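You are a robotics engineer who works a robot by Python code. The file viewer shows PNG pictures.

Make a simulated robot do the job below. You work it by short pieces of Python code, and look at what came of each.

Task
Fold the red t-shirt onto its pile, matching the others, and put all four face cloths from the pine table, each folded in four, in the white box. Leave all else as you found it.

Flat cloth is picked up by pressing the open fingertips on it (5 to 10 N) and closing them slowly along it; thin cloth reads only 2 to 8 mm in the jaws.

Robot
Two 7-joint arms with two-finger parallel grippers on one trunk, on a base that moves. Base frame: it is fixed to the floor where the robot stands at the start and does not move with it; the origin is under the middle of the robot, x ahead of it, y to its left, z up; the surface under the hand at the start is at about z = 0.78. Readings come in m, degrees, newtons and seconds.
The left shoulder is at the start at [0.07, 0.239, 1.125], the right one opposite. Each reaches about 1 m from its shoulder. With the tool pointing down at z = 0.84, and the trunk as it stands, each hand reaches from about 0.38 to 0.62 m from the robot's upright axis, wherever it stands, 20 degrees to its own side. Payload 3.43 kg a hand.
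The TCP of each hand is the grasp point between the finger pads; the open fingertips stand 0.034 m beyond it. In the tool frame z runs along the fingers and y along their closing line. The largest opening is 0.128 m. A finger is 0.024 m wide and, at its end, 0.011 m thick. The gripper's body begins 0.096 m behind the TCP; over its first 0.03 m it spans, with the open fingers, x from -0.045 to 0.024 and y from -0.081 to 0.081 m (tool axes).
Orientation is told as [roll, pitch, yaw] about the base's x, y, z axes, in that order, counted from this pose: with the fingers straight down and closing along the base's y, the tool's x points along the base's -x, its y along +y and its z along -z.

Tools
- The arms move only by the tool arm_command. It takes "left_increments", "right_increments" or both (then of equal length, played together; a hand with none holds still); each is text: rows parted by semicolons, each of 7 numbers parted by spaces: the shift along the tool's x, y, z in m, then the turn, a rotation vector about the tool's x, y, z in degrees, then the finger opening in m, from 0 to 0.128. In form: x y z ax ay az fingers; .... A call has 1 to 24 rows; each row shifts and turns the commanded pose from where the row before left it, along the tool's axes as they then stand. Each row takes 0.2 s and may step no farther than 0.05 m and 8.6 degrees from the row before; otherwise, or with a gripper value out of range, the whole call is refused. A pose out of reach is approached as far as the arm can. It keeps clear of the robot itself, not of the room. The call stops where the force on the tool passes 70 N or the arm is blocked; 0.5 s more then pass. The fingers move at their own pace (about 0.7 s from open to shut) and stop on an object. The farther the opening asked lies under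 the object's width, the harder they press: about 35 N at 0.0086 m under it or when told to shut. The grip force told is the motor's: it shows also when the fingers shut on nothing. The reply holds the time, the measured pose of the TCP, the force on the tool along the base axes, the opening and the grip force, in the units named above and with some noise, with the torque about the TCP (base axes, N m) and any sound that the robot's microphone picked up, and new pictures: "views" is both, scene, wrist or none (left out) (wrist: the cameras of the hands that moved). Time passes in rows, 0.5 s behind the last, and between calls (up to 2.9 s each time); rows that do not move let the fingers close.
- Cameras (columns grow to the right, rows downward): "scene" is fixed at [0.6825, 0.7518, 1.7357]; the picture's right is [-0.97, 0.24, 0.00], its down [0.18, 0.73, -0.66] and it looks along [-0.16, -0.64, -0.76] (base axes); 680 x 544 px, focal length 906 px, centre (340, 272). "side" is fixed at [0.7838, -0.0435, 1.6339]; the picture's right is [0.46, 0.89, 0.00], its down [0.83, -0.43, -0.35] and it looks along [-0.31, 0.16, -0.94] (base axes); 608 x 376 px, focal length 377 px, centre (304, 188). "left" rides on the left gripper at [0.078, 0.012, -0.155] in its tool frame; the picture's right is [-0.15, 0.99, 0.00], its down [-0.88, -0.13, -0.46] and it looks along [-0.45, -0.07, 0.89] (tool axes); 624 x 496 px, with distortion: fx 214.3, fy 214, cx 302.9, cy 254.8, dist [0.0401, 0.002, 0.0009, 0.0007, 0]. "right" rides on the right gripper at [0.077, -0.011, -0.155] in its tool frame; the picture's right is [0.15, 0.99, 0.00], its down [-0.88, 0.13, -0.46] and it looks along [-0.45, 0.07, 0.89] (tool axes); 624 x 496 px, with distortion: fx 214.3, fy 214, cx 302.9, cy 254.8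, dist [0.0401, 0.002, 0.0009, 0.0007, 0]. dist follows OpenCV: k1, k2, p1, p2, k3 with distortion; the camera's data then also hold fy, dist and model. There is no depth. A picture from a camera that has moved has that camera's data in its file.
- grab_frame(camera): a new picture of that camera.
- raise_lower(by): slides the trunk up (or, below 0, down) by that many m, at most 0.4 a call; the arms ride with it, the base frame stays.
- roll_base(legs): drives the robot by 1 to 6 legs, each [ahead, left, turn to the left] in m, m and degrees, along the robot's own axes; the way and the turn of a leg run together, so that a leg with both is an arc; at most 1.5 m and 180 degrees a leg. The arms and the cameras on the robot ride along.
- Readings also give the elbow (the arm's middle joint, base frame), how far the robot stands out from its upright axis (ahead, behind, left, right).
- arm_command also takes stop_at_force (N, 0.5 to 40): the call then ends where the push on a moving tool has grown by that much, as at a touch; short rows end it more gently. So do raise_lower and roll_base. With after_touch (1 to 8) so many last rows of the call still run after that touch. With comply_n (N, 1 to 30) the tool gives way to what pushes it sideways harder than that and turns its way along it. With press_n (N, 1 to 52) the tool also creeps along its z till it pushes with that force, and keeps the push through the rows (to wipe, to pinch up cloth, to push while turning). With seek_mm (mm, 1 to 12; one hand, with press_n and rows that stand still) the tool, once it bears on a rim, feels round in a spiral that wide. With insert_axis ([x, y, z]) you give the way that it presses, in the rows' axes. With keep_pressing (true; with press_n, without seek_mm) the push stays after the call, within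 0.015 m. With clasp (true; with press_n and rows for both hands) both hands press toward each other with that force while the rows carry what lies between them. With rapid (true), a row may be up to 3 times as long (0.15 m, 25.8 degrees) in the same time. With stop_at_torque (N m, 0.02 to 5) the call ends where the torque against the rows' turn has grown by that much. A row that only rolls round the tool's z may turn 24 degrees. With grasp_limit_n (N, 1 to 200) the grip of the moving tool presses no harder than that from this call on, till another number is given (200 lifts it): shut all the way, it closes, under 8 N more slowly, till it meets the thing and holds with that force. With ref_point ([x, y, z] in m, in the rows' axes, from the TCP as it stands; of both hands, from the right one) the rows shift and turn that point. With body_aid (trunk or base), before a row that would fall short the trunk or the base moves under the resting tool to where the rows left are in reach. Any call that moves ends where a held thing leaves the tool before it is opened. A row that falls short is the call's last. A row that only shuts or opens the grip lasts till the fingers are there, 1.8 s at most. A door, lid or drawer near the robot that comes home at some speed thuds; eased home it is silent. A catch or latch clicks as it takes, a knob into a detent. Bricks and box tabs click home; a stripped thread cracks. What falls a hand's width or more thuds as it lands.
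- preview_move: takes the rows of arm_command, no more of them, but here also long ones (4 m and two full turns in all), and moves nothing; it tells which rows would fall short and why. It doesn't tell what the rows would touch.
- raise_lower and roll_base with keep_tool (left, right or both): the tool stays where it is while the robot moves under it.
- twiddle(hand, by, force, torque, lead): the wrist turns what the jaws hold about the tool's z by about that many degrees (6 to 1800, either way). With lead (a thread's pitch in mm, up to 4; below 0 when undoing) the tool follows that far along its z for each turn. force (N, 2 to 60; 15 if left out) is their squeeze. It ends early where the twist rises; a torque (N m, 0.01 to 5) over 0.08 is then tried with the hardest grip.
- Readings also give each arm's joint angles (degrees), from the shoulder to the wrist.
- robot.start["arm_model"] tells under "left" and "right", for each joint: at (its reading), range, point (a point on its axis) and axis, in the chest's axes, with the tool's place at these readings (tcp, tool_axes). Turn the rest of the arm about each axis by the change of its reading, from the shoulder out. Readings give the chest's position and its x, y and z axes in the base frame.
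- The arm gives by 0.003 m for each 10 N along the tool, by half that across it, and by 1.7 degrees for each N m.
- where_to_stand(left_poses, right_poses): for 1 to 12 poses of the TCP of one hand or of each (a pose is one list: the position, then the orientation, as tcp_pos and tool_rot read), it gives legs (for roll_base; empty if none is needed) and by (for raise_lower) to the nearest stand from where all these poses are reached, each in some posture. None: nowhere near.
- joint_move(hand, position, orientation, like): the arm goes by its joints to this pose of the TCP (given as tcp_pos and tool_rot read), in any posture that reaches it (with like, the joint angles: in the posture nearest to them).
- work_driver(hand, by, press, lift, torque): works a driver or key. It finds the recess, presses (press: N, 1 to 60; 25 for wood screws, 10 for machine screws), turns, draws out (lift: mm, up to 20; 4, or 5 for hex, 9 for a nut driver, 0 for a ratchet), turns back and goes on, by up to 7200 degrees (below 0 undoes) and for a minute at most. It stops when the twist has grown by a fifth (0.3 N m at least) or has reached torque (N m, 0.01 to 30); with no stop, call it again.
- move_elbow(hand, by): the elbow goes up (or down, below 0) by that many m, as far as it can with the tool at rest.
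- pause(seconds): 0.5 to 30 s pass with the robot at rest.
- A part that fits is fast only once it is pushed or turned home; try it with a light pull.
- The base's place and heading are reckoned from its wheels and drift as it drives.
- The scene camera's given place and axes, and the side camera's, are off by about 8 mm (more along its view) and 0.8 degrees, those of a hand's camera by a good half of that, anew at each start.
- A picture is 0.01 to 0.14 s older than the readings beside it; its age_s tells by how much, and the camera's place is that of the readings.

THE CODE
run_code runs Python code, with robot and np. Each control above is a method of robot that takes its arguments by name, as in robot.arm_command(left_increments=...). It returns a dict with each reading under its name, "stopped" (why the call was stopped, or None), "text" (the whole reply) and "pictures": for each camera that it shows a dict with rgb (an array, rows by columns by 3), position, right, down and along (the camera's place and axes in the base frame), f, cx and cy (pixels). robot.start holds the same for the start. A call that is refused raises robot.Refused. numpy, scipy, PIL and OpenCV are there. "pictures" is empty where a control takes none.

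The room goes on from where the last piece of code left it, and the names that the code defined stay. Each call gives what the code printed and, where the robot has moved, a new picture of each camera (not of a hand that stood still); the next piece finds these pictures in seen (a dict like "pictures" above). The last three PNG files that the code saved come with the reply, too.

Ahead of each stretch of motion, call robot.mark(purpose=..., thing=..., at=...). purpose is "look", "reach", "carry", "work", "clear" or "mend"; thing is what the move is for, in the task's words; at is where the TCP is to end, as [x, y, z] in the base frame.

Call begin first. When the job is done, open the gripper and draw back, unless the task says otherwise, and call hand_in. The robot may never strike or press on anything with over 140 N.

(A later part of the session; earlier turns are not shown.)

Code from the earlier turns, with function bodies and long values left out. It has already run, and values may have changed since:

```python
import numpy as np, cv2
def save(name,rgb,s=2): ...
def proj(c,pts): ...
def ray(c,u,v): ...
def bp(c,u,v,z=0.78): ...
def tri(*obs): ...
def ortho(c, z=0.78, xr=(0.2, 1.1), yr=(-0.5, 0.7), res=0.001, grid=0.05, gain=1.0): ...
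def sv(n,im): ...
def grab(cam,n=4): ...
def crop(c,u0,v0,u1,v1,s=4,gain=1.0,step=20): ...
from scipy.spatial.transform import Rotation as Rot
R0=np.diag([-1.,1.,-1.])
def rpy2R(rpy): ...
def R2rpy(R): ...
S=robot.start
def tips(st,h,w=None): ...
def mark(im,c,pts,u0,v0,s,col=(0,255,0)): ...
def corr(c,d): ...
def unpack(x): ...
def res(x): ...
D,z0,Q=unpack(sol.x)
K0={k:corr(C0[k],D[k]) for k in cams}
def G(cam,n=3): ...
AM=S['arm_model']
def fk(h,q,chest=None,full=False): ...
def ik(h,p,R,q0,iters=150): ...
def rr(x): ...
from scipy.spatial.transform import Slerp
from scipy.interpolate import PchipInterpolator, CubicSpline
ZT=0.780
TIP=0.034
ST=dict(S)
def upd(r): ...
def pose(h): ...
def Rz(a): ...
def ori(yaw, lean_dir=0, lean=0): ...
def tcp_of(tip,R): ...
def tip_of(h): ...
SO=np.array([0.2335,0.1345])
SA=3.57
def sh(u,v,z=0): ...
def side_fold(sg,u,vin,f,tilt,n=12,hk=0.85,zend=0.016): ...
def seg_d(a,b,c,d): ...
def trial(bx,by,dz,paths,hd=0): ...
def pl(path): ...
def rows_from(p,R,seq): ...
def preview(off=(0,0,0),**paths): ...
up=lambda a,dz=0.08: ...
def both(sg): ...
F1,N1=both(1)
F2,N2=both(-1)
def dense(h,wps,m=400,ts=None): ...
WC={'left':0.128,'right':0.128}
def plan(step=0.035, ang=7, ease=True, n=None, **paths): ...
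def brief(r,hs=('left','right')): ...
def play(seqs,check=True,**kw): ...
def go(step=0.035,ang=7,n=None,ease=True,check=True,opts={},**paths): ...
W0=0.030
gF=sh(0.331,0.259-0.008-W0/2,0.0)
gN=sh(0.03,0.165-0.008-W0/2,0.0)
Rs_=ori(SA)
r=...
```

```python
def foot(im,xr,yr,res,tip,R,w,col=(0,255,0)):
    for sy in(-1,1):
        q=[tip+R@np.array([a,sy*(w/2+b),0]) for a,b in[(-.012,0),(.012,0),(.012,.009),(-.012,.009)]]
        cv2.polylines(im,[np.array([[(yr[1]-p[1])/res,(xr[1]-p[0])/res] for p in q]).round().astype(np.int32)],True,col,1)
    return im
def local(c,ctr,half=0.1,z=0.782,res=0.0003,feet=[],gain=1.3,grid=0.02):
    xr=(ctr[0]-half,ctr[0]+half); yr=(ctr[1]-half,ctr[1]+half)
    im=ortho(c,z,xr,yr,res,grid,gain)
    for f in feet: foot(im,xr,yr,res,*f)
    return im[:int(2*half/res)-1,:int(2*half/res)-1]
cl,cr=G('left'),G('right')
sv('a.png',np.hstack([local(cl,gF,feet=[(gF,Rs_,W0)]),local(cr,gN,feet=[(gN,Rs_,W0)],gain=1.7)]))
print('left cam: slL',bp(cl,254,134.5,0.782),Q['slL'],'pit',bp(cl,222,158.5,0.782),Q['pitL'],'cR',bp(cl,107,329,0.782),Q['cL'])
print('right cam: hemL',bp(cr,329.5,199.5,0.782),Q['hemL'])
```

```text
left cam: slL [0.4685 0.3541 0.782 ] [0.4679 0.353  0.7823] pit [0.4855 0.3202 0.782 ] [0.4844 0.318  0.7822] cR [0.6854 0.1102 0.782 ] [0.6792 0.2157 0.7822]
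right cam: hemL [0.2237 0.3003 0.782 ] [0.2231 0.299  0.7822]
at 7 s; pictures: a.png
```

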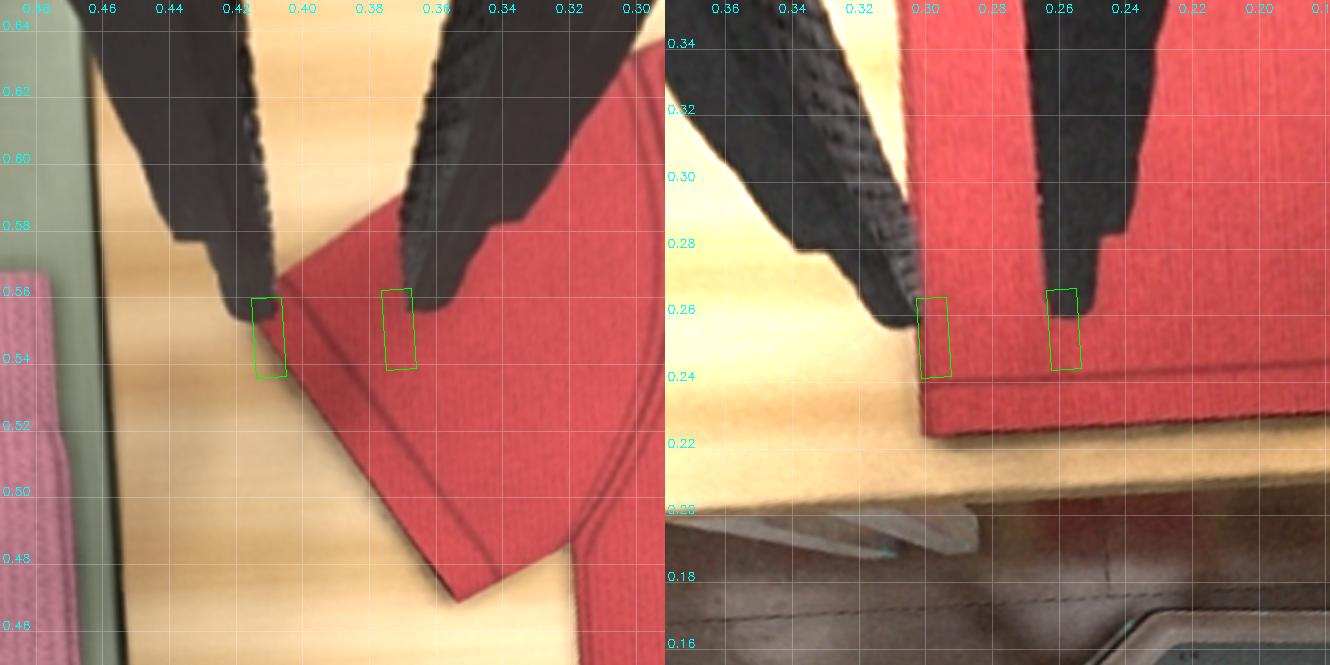

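```python
gF=gF+[0.004,-0.001,0]; gN=gN+[0,0.001,0]
r=go(step=0.02,left=[(gF+[0,0,0.006],Rs_,W0)],right=[(gN+[0,0,0.006],Rs_,W0)])
still=lambda w,n:'; '.join(['0 0 0 0 0 0 %.4f'%w]*n)
r=upd(robot.arm_command(left_increments=still(W0,5),right_increments=still(W0,5),press_n=7)); brief(r); print(r['text'])
```

```text
t=8.2 stopped=None
 left tip [0.5523 0.3888 0.7853] rot [-0.3  0.2  3.7] F [ 0.9 -0.2  0.4] w 0.0290 g 0
 right tip [0.2542 0.2792 0.7865] rot [-0.1  0.   3.6] F [ 0.4 -0.2  0.2] w 0.0290 g 0
t=9.5 stopped=None
 left tip [0.5523 0.3889 0.7827] rot [-0.3  0.1  3.7] F [-0.3  0.1  7.6] w 0.0290 g 0
 right tip [0.2546 0.2791 0.782 ] rot [-0.3 -0.2  3.6] F [ 1.4 -0.5  8.7] w 0.0290 g 0
clock: 9.5
left_tcp_pos: [0.5523, 0.3891, 0.8167]
left_tool_rot: [-0.3, 0.1, 3.7]
left_force: [-0.3, 0.1, 7.6]
left_mean force: [0.46, 0.81, 5.05]
left_ft_torque: [0.0, 0.12, 0.02]
left_width: 0.029
left_gripper_force: 0.4
left_joint angles: [85.9, 46.3, -94.2, 85.8, 87.8, -82.4, 43.4]
left_elbow: [0.272, 0.577, 1.1]
right_tcp_pos: [0.2545, 0.2793, 0.816]
right_tool_rot: [-0.3, -0.2, 3.6]
right_force: [1.4, -0.5, 8.7]
right_mean force: [1.04, -0.25, 3.99]
right_ft_torque: [-0.11, 0.04, 0.02]
right_width: 0.029
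right_gripper_force: 0.0
right_joint angles: [92.4, -17.1, -103.1, 97.2, -89.7, 76.4, -69.5]
right_elbow: [0.354, -0.033, 1.134]
left joints allow a turn about the tool's z of: [210.0, -130.0]
right joints allow a turn about the tool's z of: [240.0, -100.0]
trunk travel left (down, up): [-0.605, 0.335]
robot x, y, heading: [-0.1168, 0.0527, 0.1]
stands out: [0.72, 0.3, 0.6, 0.31]
chest position: [-0.1131, 0.052, 1.1249]
chest axes: [[1.0, -0.0001, -0.0031], [0.0001, 1.0, -0.0015], [0.0031, 0.0015, 1.0]]
at 10 s; pictures: scene, right, left, side
```

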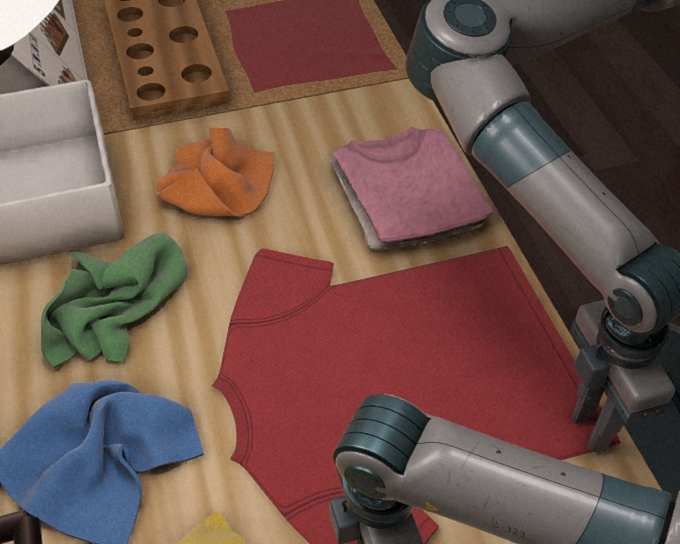

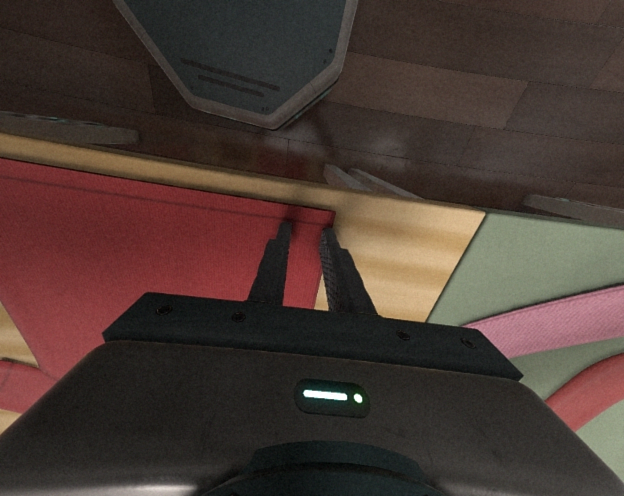

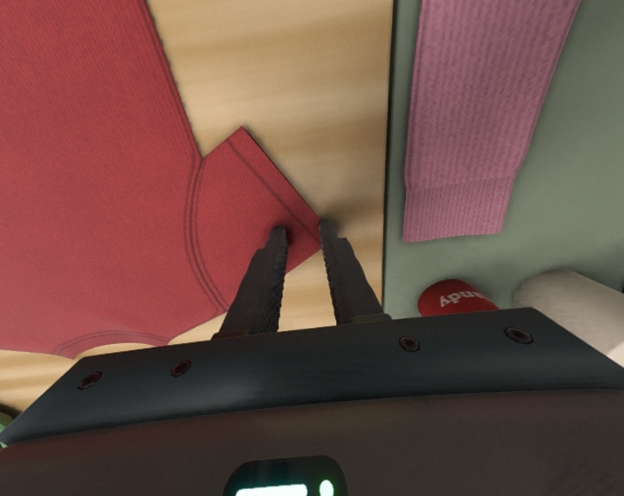

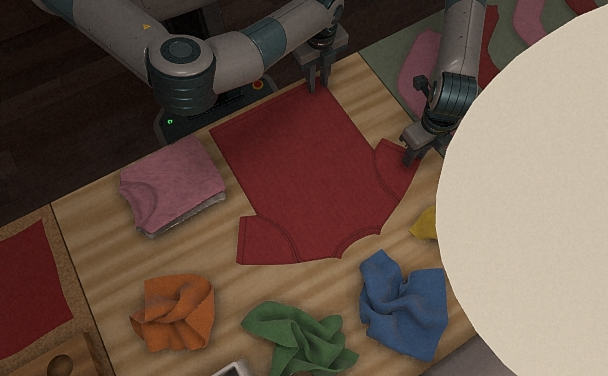

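```python
def close_rows(w0,drift,n=5,pre=0,post=2,w1=0.0):
    # drift: total shift along the tool's y while closing
    rows=['0 0 0 0 0 0 %.4f'%w0]*pre
    for i in range(1,n+1): rows.append('0 %.5f 0 0 0 0 %.4f'%(drift/n,w0+(w1-w0)*i/n))
    rows+=['0 0 0 0 0 0 %.4f'%w1]*post
    return '; '.join(rows)
r=upd(robot.arm_command(left_increments=close_rows(W0,-0.012),right_increments=close_rows(W0,-0.012),press_n=7)); brief(r)
WC['left']=WC['right']=0.0
cl,cr=G('left'),G('right')
sv('a.png',np.hstack([crop(cl,220,150,380,310,4,1.5),crop(cr,220,150,380,310,4,2)]))
```

```text
t=12.0 stopped=None
 left tip [0.5533 0.3787 0.7828] rot [-0.3  0.   3.4] F [0.2 2.5 7. ] w 0.0020 g 35
 right tip [0.255  0.2687 0.7822] rot [0.3 0.  3.7] F [1.  2.1 6.7] w 0.0039 g 35
at 12 s; pictures: scene, right, left, side, a.png
```

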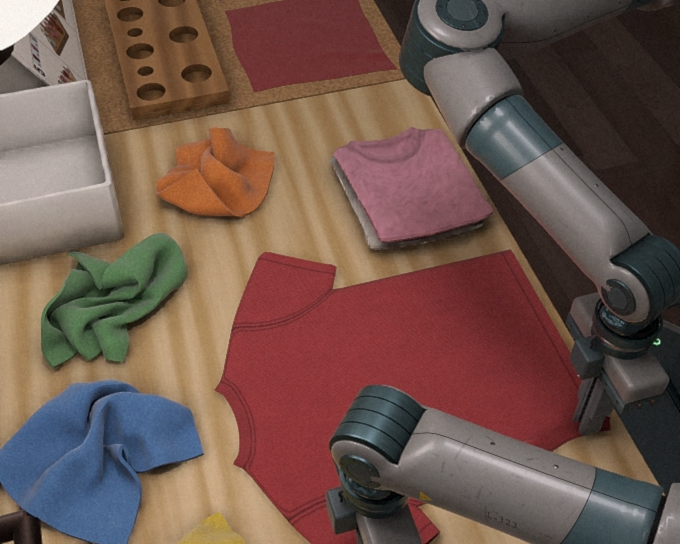

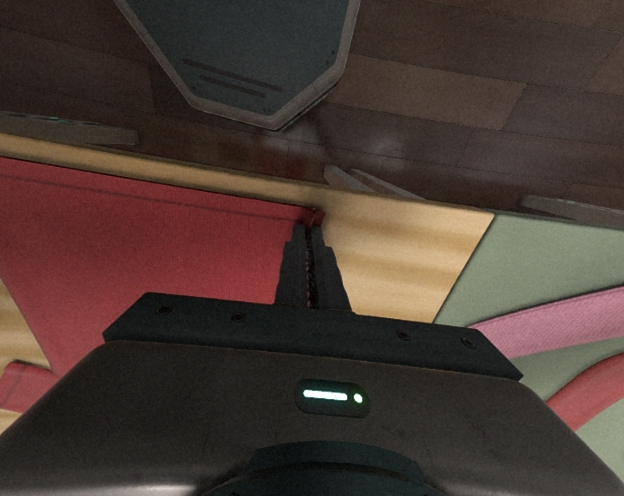

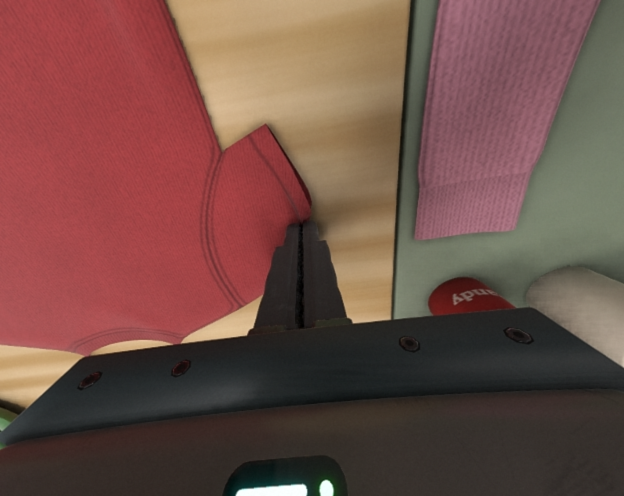

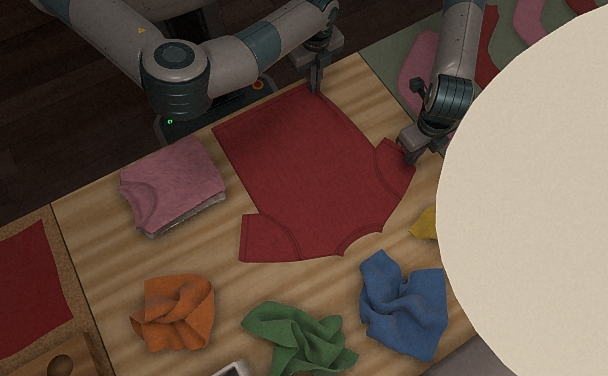

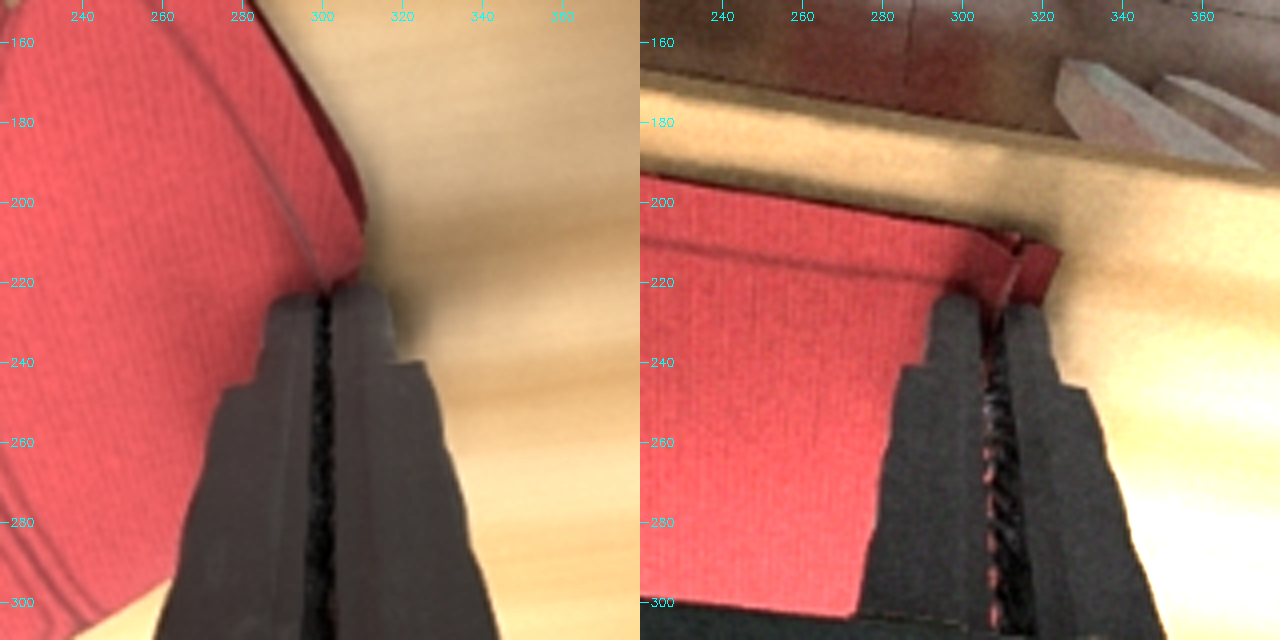

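```python
cs,cc=G('side'),G('scene')
sv('a.png',np.hstack([ortho(cs,0.782,(0.18,0.72),(-0.14,0.46),0.0008,0.02,1.5),ortho(cc,0.782,(0.18,0.72),(-0.14,0.46),0.0008,0.02,1.1)]))
def redmask(im):
    f=im.astype(float); return ((f[...,0]>1.75*f[...,1])&(f[...,0]>1.55*f[...,2])&(f[...,0]>45)&(f[...,1]<1.35*f[...,2])).astype(np.uint8)
def outline(c,maskf,z=0.782,xr=(0.18,0.72),yr=(-0.3,0.46),eps=0.003):
    im=ortho(c,z,xr,yr,0.0005,0); m=cv2.morphologyEx(maskf(im),cv2.MORPH_OPEN,np.ones((3,3),np.uint8))
    ct=max(cv2.findContours(m,0,1)[0],key=cv2.contourArea); ap=cv2.approxPolyDP(ct,eps/0.0005,True)[:,0]
    return np.stack([xr[1]-ap[:,1]*0.0005,yr[1]-ap[:,0]*0.0005],1)
print(outline(cs,redmask)); print(outline(K0['side'],redmask))
```

```text
[[ 0.587  -0.091 ]
 [ 0.5955 -0.082 ]
 [ 0.633  -0.007 ]
 [ 0.6645  0.0895]
 [ 0.68    0.117 ]
 [ 0.6675  0.1355]
 [ 0.661   0.1705]
 [ 0.662   0.199 ]
 [ 0.6715  0.2235]
 [ 0.655   0.246 ]
 [ 0.617   0.3245]
 [ 0.5835  0.376 ]
 [ 0.572   0.3815]
 [ 0.5645  0.3775]
 [ 0.5635  0.368 ]
 [ 0.5435  0.3655]
 [ 0.535   0.3755]
 [ 0.5215  0.3755]
 [ 0.5285  0.381 ]
 [ 0.5235  0.387 ]
 [ 0.5165  0.382 ]
 [ 0.506   0.383 ]
 [ 0.4785  0.3685]
 [ 0.4695  0.3565]
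 [ 0.4845  0.3255]
 [ 0.481   0.32  ]
 [ 0.425   0.315 ]
 [ 0.336   0.298 ]
 [ 0.27    0.278 ]
 [ 0.272   0.268 ]
 [ 0.2655  0.2645]
 [ 0.263   0.256 ]
 [ 0.2425  0.2545]
 [ 0.2305  0.2585]
 [ 0.2285  0.211 ]
 [ 0.2355  0.122 ]
 [ 0.2325  0.116 ]
 [ 0.2375  0.096 ]
 [ 0.236   0.0565]
 [ 0.2425  0.0025]
 [ 0.2395 -0.0095]
 [ 0.245  -0.0195]
 [ 0.498  -0.006 ]
 [ 0.5045 -0.0115]
 [ 0.4915 -0.039 ]
 [ 0.4965 -0.0495]
 [ 0.578  -0.0945]]
[[ 0.5935 -0.095 ]
 [ 0.634  -0.0175]
 [ 0.6685  0.087 ]
 [ 0.682   0.1075]
 [ 0.67    0.1275]
 [ 0.663   0.1605]
 [ 0.666   0.197 ]
 [ 0.6745  0.216 ]
 [ 0.6605  0.2335]
 [ 0.6255  0.3105]
 [ 0.597   0.3585]
 [ 0.5575  0.411 ]
 [ 0.5455  0.41  ]
 [ 0.4715  0.3565]
 [ 0.4715  0.347 ]
 [ 0.4865  0.3215]
 [ 0.4845  0.315 ]
 [ 0.361   0.3065]
 [ 0.42    0.256 ]
 [ 0.421   0.2465]
 [ 0.4165  0.243 ]
 [ 0.394   0.2425]
 [ 0.3775  0.2535]
 [ 0.3585  0.258 ]
 [ 0.2895  0.303 ]
 [ 0.2235  0.2935]
 [ 0.245  -0.0255]
 [ 0.29   -0.0275]
 [ 0.501  -0.013 ]
 [ 0.5065 -0.0165]
 [ 0.4935 -0.0465]
 [ 0.4955 -0.0545]
 [ 0.5805 -0.101 ]]
at 12 s; pictures: a.png
```

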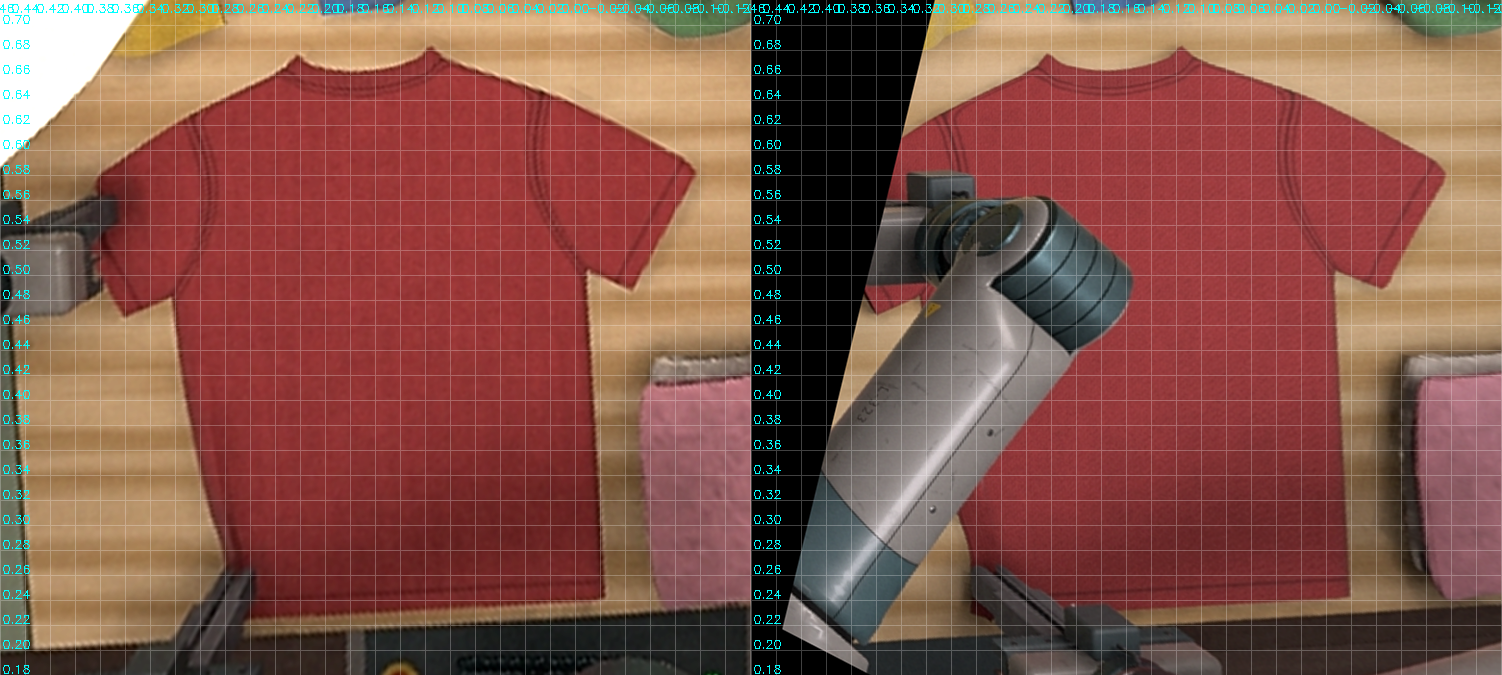

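```python
SO=np.array([0.2315,0.1425]); SA=3.5
def uv(p):
    a=np.radians(SA); d=np.asarray(p)[:2]-SO; return np.array([d[0]*np.cos(a)+d[1]*np.sin(a),-d[0]*np.sin(a)+d[1]*np.cos(a)])
uF,vF=uv(tip_of('left')); uN,vN=uv(tip_of('right')); print(uF,vF,uN,vN)
PF=side_fold(1,uF,vF,0.089,35,12,hk=0.8,zend=0.016); PN=side_fold(1,uN,vN,0.089,35,12,hk=0.7,zend=0.018)
robot.mark(purpose='work',thing='fold the left side of the red t-shirt in',at=list(tcp_of(*PF[-1])))
r=go(step=0.022,ang=5,left=PF[1:8],right=PN[1:8])
```

```text
0.33563134217000623 0.2161356238254883 0.031147662328870836 0.12450836560777874
t=15.1 stopped=None
 left tip [0.5632 0.2168 0.8925] rot [16.7  0.1  3.7] F [-0.3  0.5 -0.3] w 0.0019 g 35
 right tip [0.2578 0.2224 0.8209] rot [16.5  0.   3.3] F [ 0.9  2.1 -0.5] w 0.0037 g 35
at 15 s; pictures: scene, right, left, side
```

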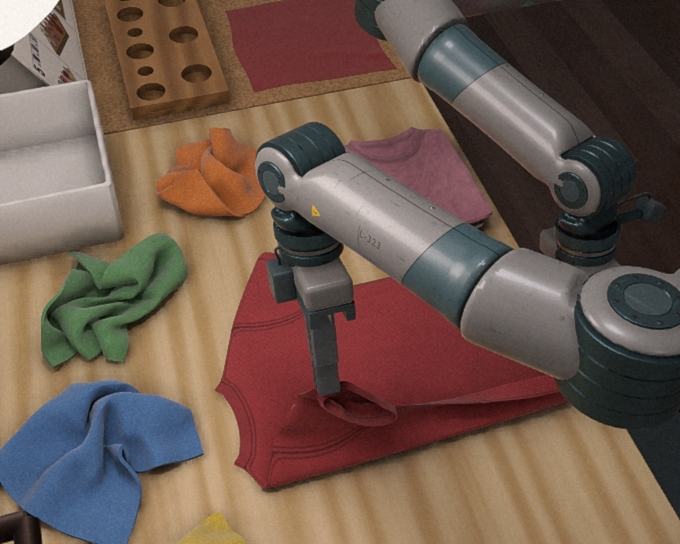

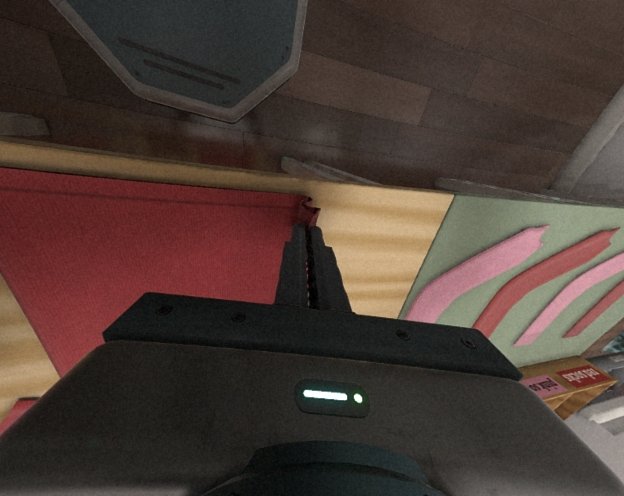

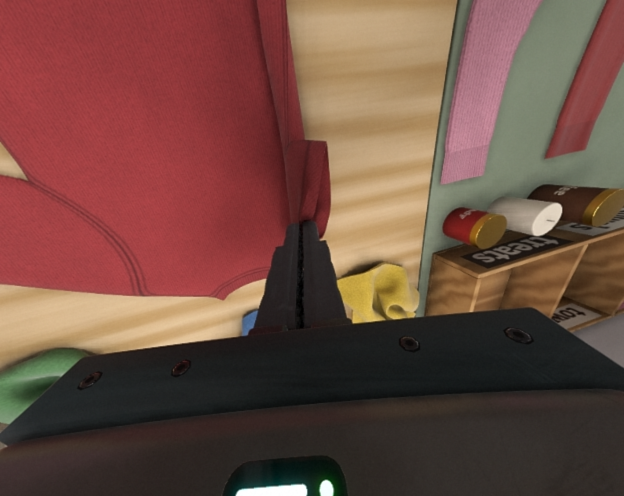

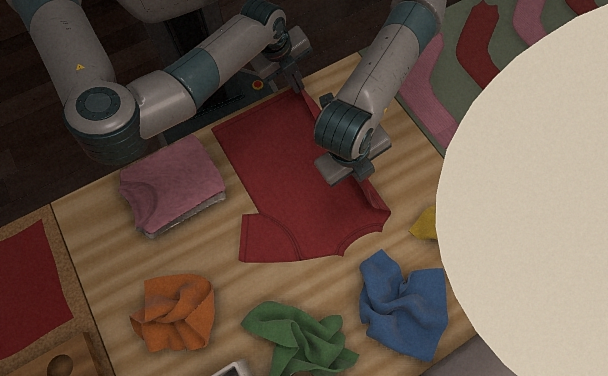

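```python
r=go(step=0.022,ang=5,left=PF[8:],right=PN[8:])
cs,cc=G('side'),G('scene')
def two(cs,cc,z=0.785,xr=(0.18,0.72),yr=(-0.14,0.36),res=0.0007,grid=0.05): return np.hstack([ortho(cs,z,xr,yr,res,grid,1.6),ortho(cc,z,xr,yr,res,grid,1.15)])
sv('a.png',two(cs,cc))
```

```text
t=18.8 stopped=None
 left tip [0.5681 0.1253 0.7977] rot [35.2  0.   3.4] F [-0.6  0.8  0.1] w 0.0018 g 35
 right tip [0.2595 0.1983 0.7994] rot [34.9 -0.1  3.5] F [ 2.7  3.8 -0.8] w 0.0037 g 34
at 19 s; pictures: scene, right, left, side, a.png
```

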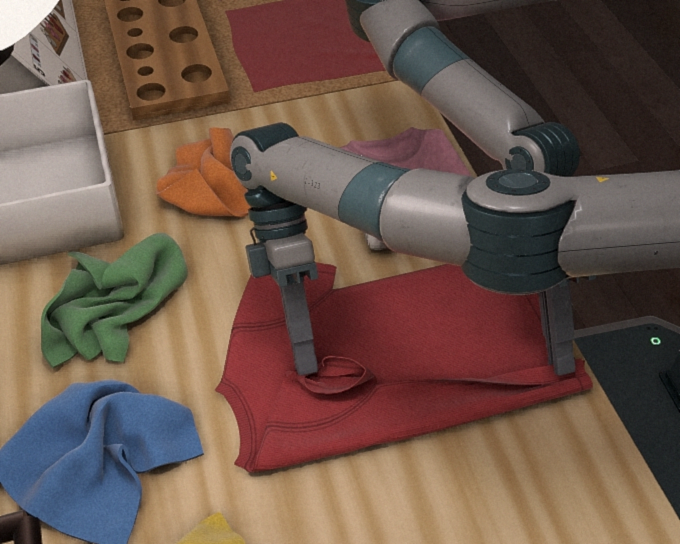

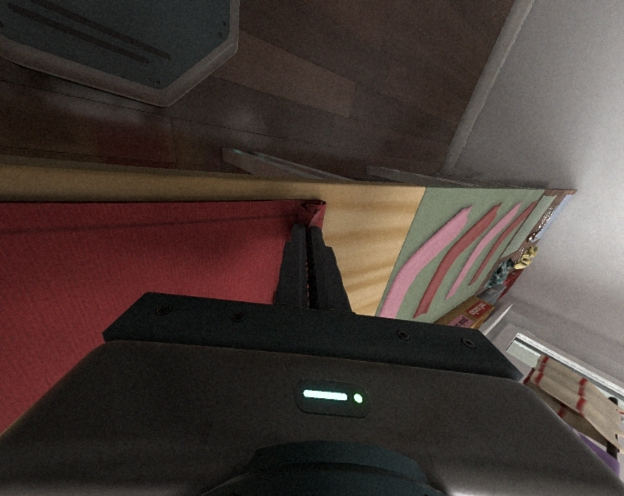

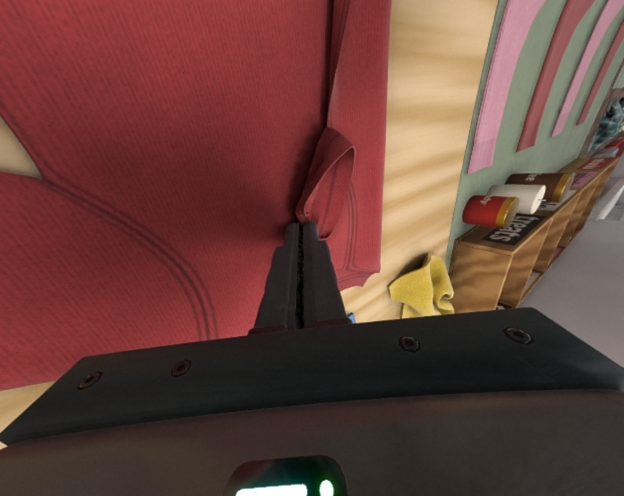

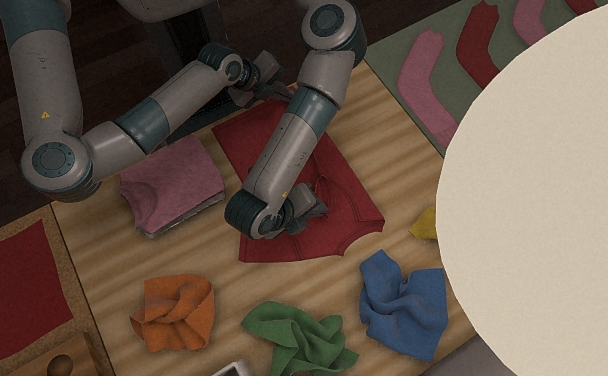

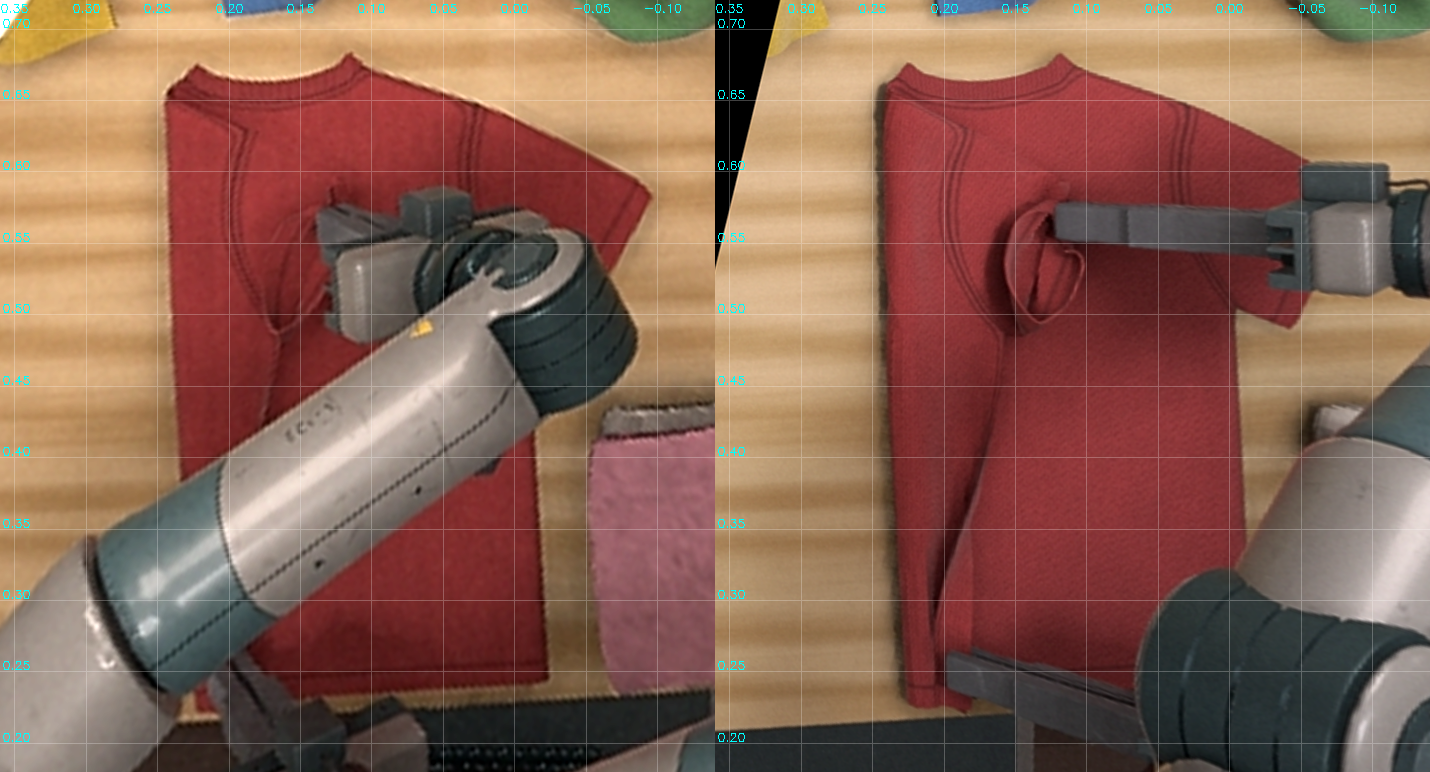

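```python
vdir=np.array([-np.sin(np.radians(SA)),np.cos(np.radians(SA)),0]); udir=np.array([np.cos(np.radians(SA)),np.sin(np.radians(SA)),0]); Z=np.array([0,0,1.])
tF,RF=PF[-1]; tN,RN=PN[-1]
robot.mark(purpose='clear',thing='left side of the red t-shirt',at=list(tcp_of(tF-0.06*vdir+0.02*Z,RF)))
def sweep(t,R,d,w=0.02):
    S_=[(0.000,0.0,w),(0.003,0.0,w),(0.012,0.0,w),(0.025,0.001,w),(0.04,0.003,w),(0.055,0.010,w),(0.066,0.022,w)]
    return [(tcp_of(t+d*a+Z*b,R),R,ww) for a,b,ww in S_]
r=play({'left':sweep(tF,RF,-vdir),'right':sweep(tN,RN,-vdir)})
gF=sh(0.338,-(0.259-0.010-W0/2)); gN=sh(0.03,-(0.165-0.007-W0/2)); Rs_=ori(SA)
robot.mark(purpose='reach',thing='red t-shirt, right sleeve and hem',at=list(gF+TIP*Z))
r=go(left=[((tip_of('left')+gF)/2+0.04*Z,ori(SA,SA-90,15),W0),(gF+0.045*Z,Rs_,W0)],right=[((tip_of('right')+gN)/2+0.04*Z,ori(SA,SA-90,15),W0),(gN+0.045*Z,Rs_,W0)])
cs,cc=G('side'),G('scene'); sv('a.png',two(cs,cc))
cl,cr=G('left'),G('right')
sv('b.png',np.hstack([local(cl,gF,feet=[(gF,Rs_,W0)]),local(cr,gN,feet=[(gN,Rs_,W0)],gain=1.7)]))
```

```text
t=21.4 stopped=None
 left tip [0.5737 0.0593 0.8191] rot [35.3  0.1  3.4] F [-0.7  1.   0.4] w 0.0198 g 0
 right tip [0.2631 0.1321 0.8218] rot [35.  -0.1  3.5] F [ 3.   4.4 -0.7] w 0.0197 g 0
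t=23.6 stopped=None
 left tip [ 0.5825 -0.0708  0.8261] rot [0.  0.1 3.4] F [0.1 0.1 0.1] w 0.0308 g 0
 right tip [0.2705 0.0006 0.8251] rot [0.  0.2 3.4] F [ 0.1 -0.1  0.2] w 0.0307 g 0
at 24 s; pictures: scene, right, left, side, a.png, b.png
```

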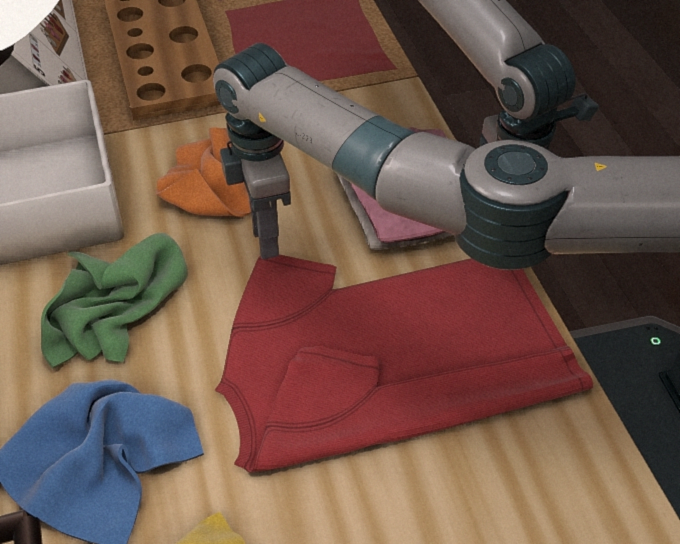

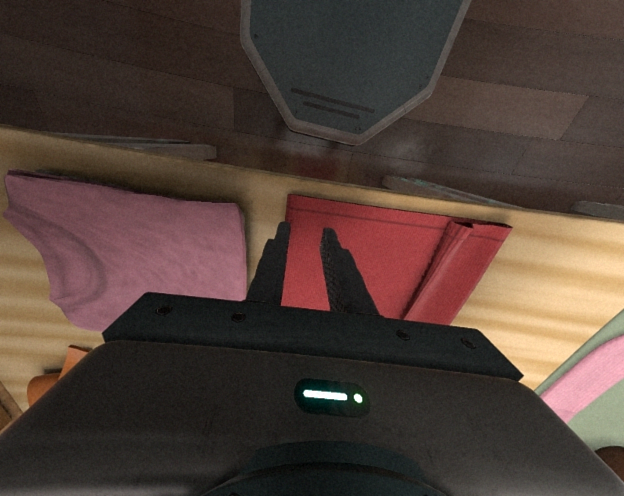

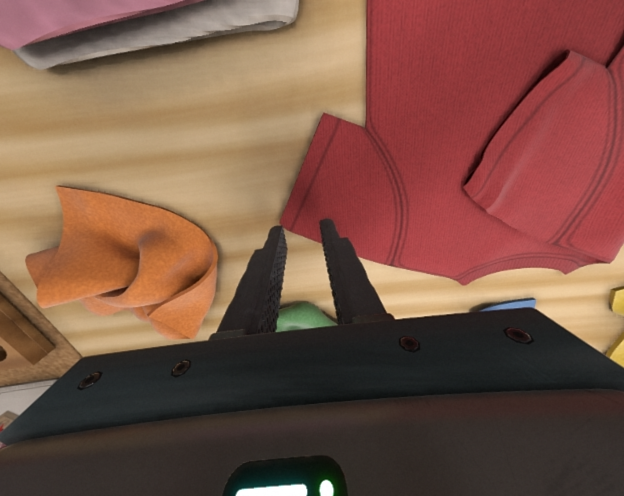

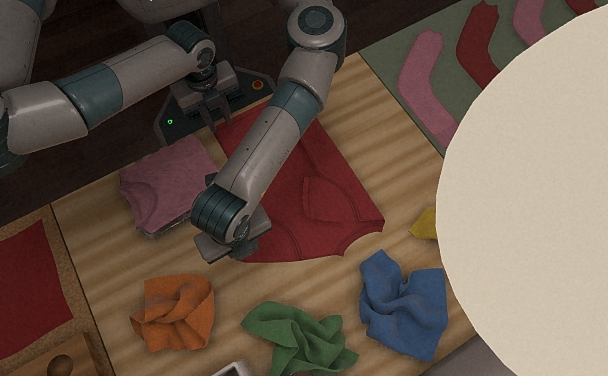

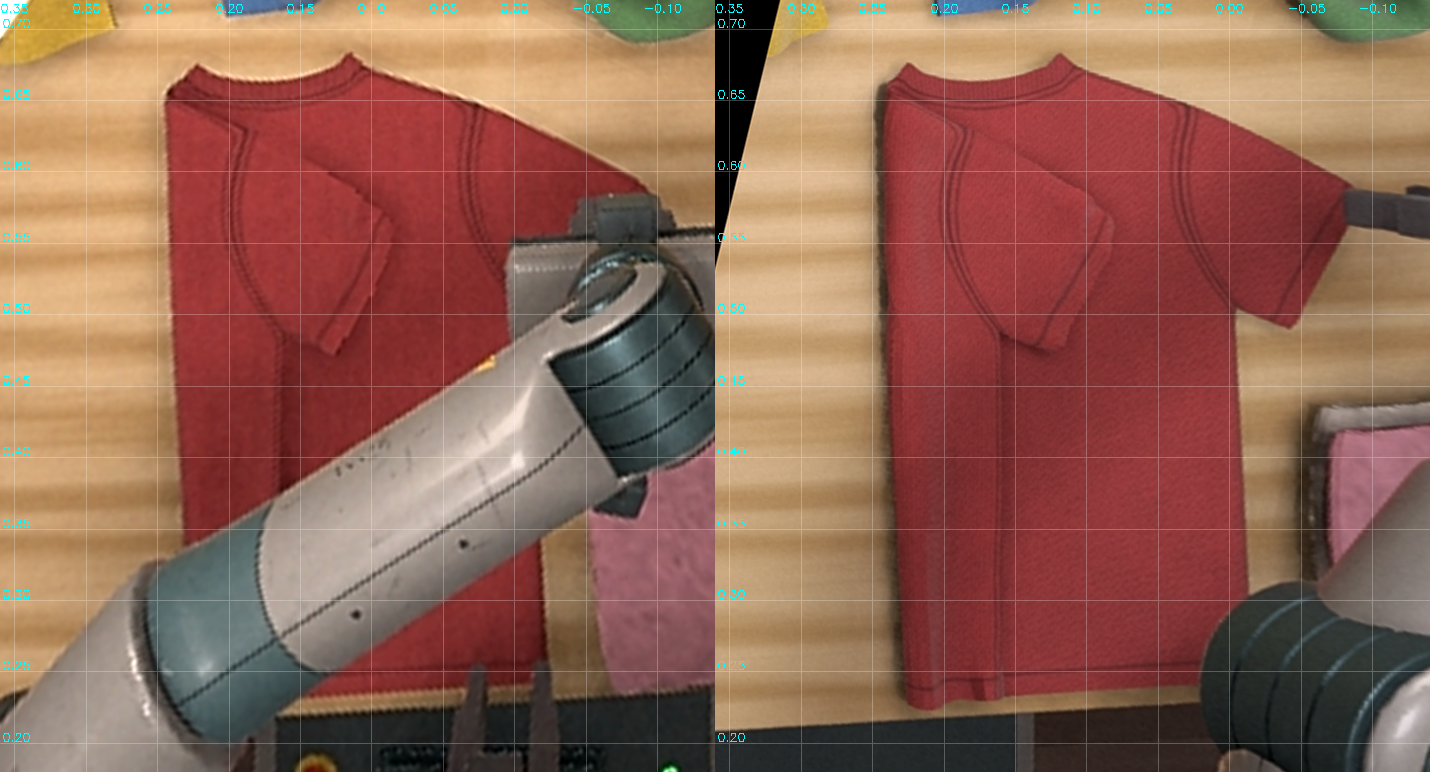

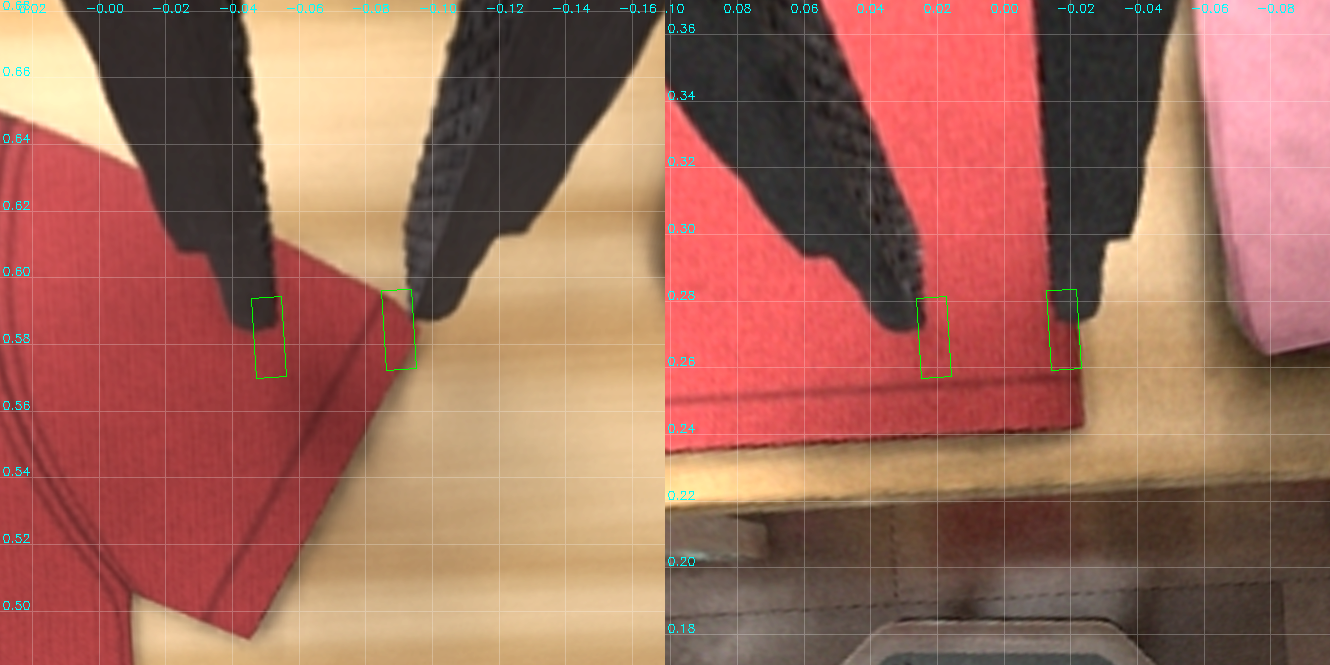

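```python
gF=gF+[0.001,0.001,0]
r=go(step=0.02,left=[(gF+[0,0,0.005],Rs_,W0)],right=[(gN+[0,0,0.005],Rs_,W0)])
r=upd(robot.arm_command(left_increments=close_rows(W0,0.014,pre=5),right_increments=close_rows(W0,0.014,pre=5),press_n=7)); brief(r)
WC['left']=WC['right']=0.0
cl,cr=G('left'),G('right')
sv('b.png',np.hstack([crop(cl,220,150,380,310,4,1.5),crop(cr,220,150,380,310,4,2)]))
cs,cc=G('side'),G('scene'); sv('a.png',two(cs,cc))
```

```text
t=25.2 stopped=None
 left tip [ 0.5839 -0.0695  0.7848] rot [-0.2 -0.3  3.4] F [0.6 0.2 0.3] w 0.0278 g 0
 right tip [0.27   0.0024 0.785 ] rot [0.  0.2 3.4] F [ 0.1  0.  -0.1] w 0.0307 g 0
t=27.9 stopped=None
 left tip [ 0.5834 -0.0565  0.7827] rot [-0.3 -0.3  3.4] F [ 0.3 -1.3  5.7] w 0.0019 g 34
 right tip [0.2691 0.0153 0.7821] rot [0.2 0.1 3.5] F [ 0.6 -2.5  7.3] w 0.0037 g 35
at 28 s; pictures: scene, right, left, side, b.png, a.png
```

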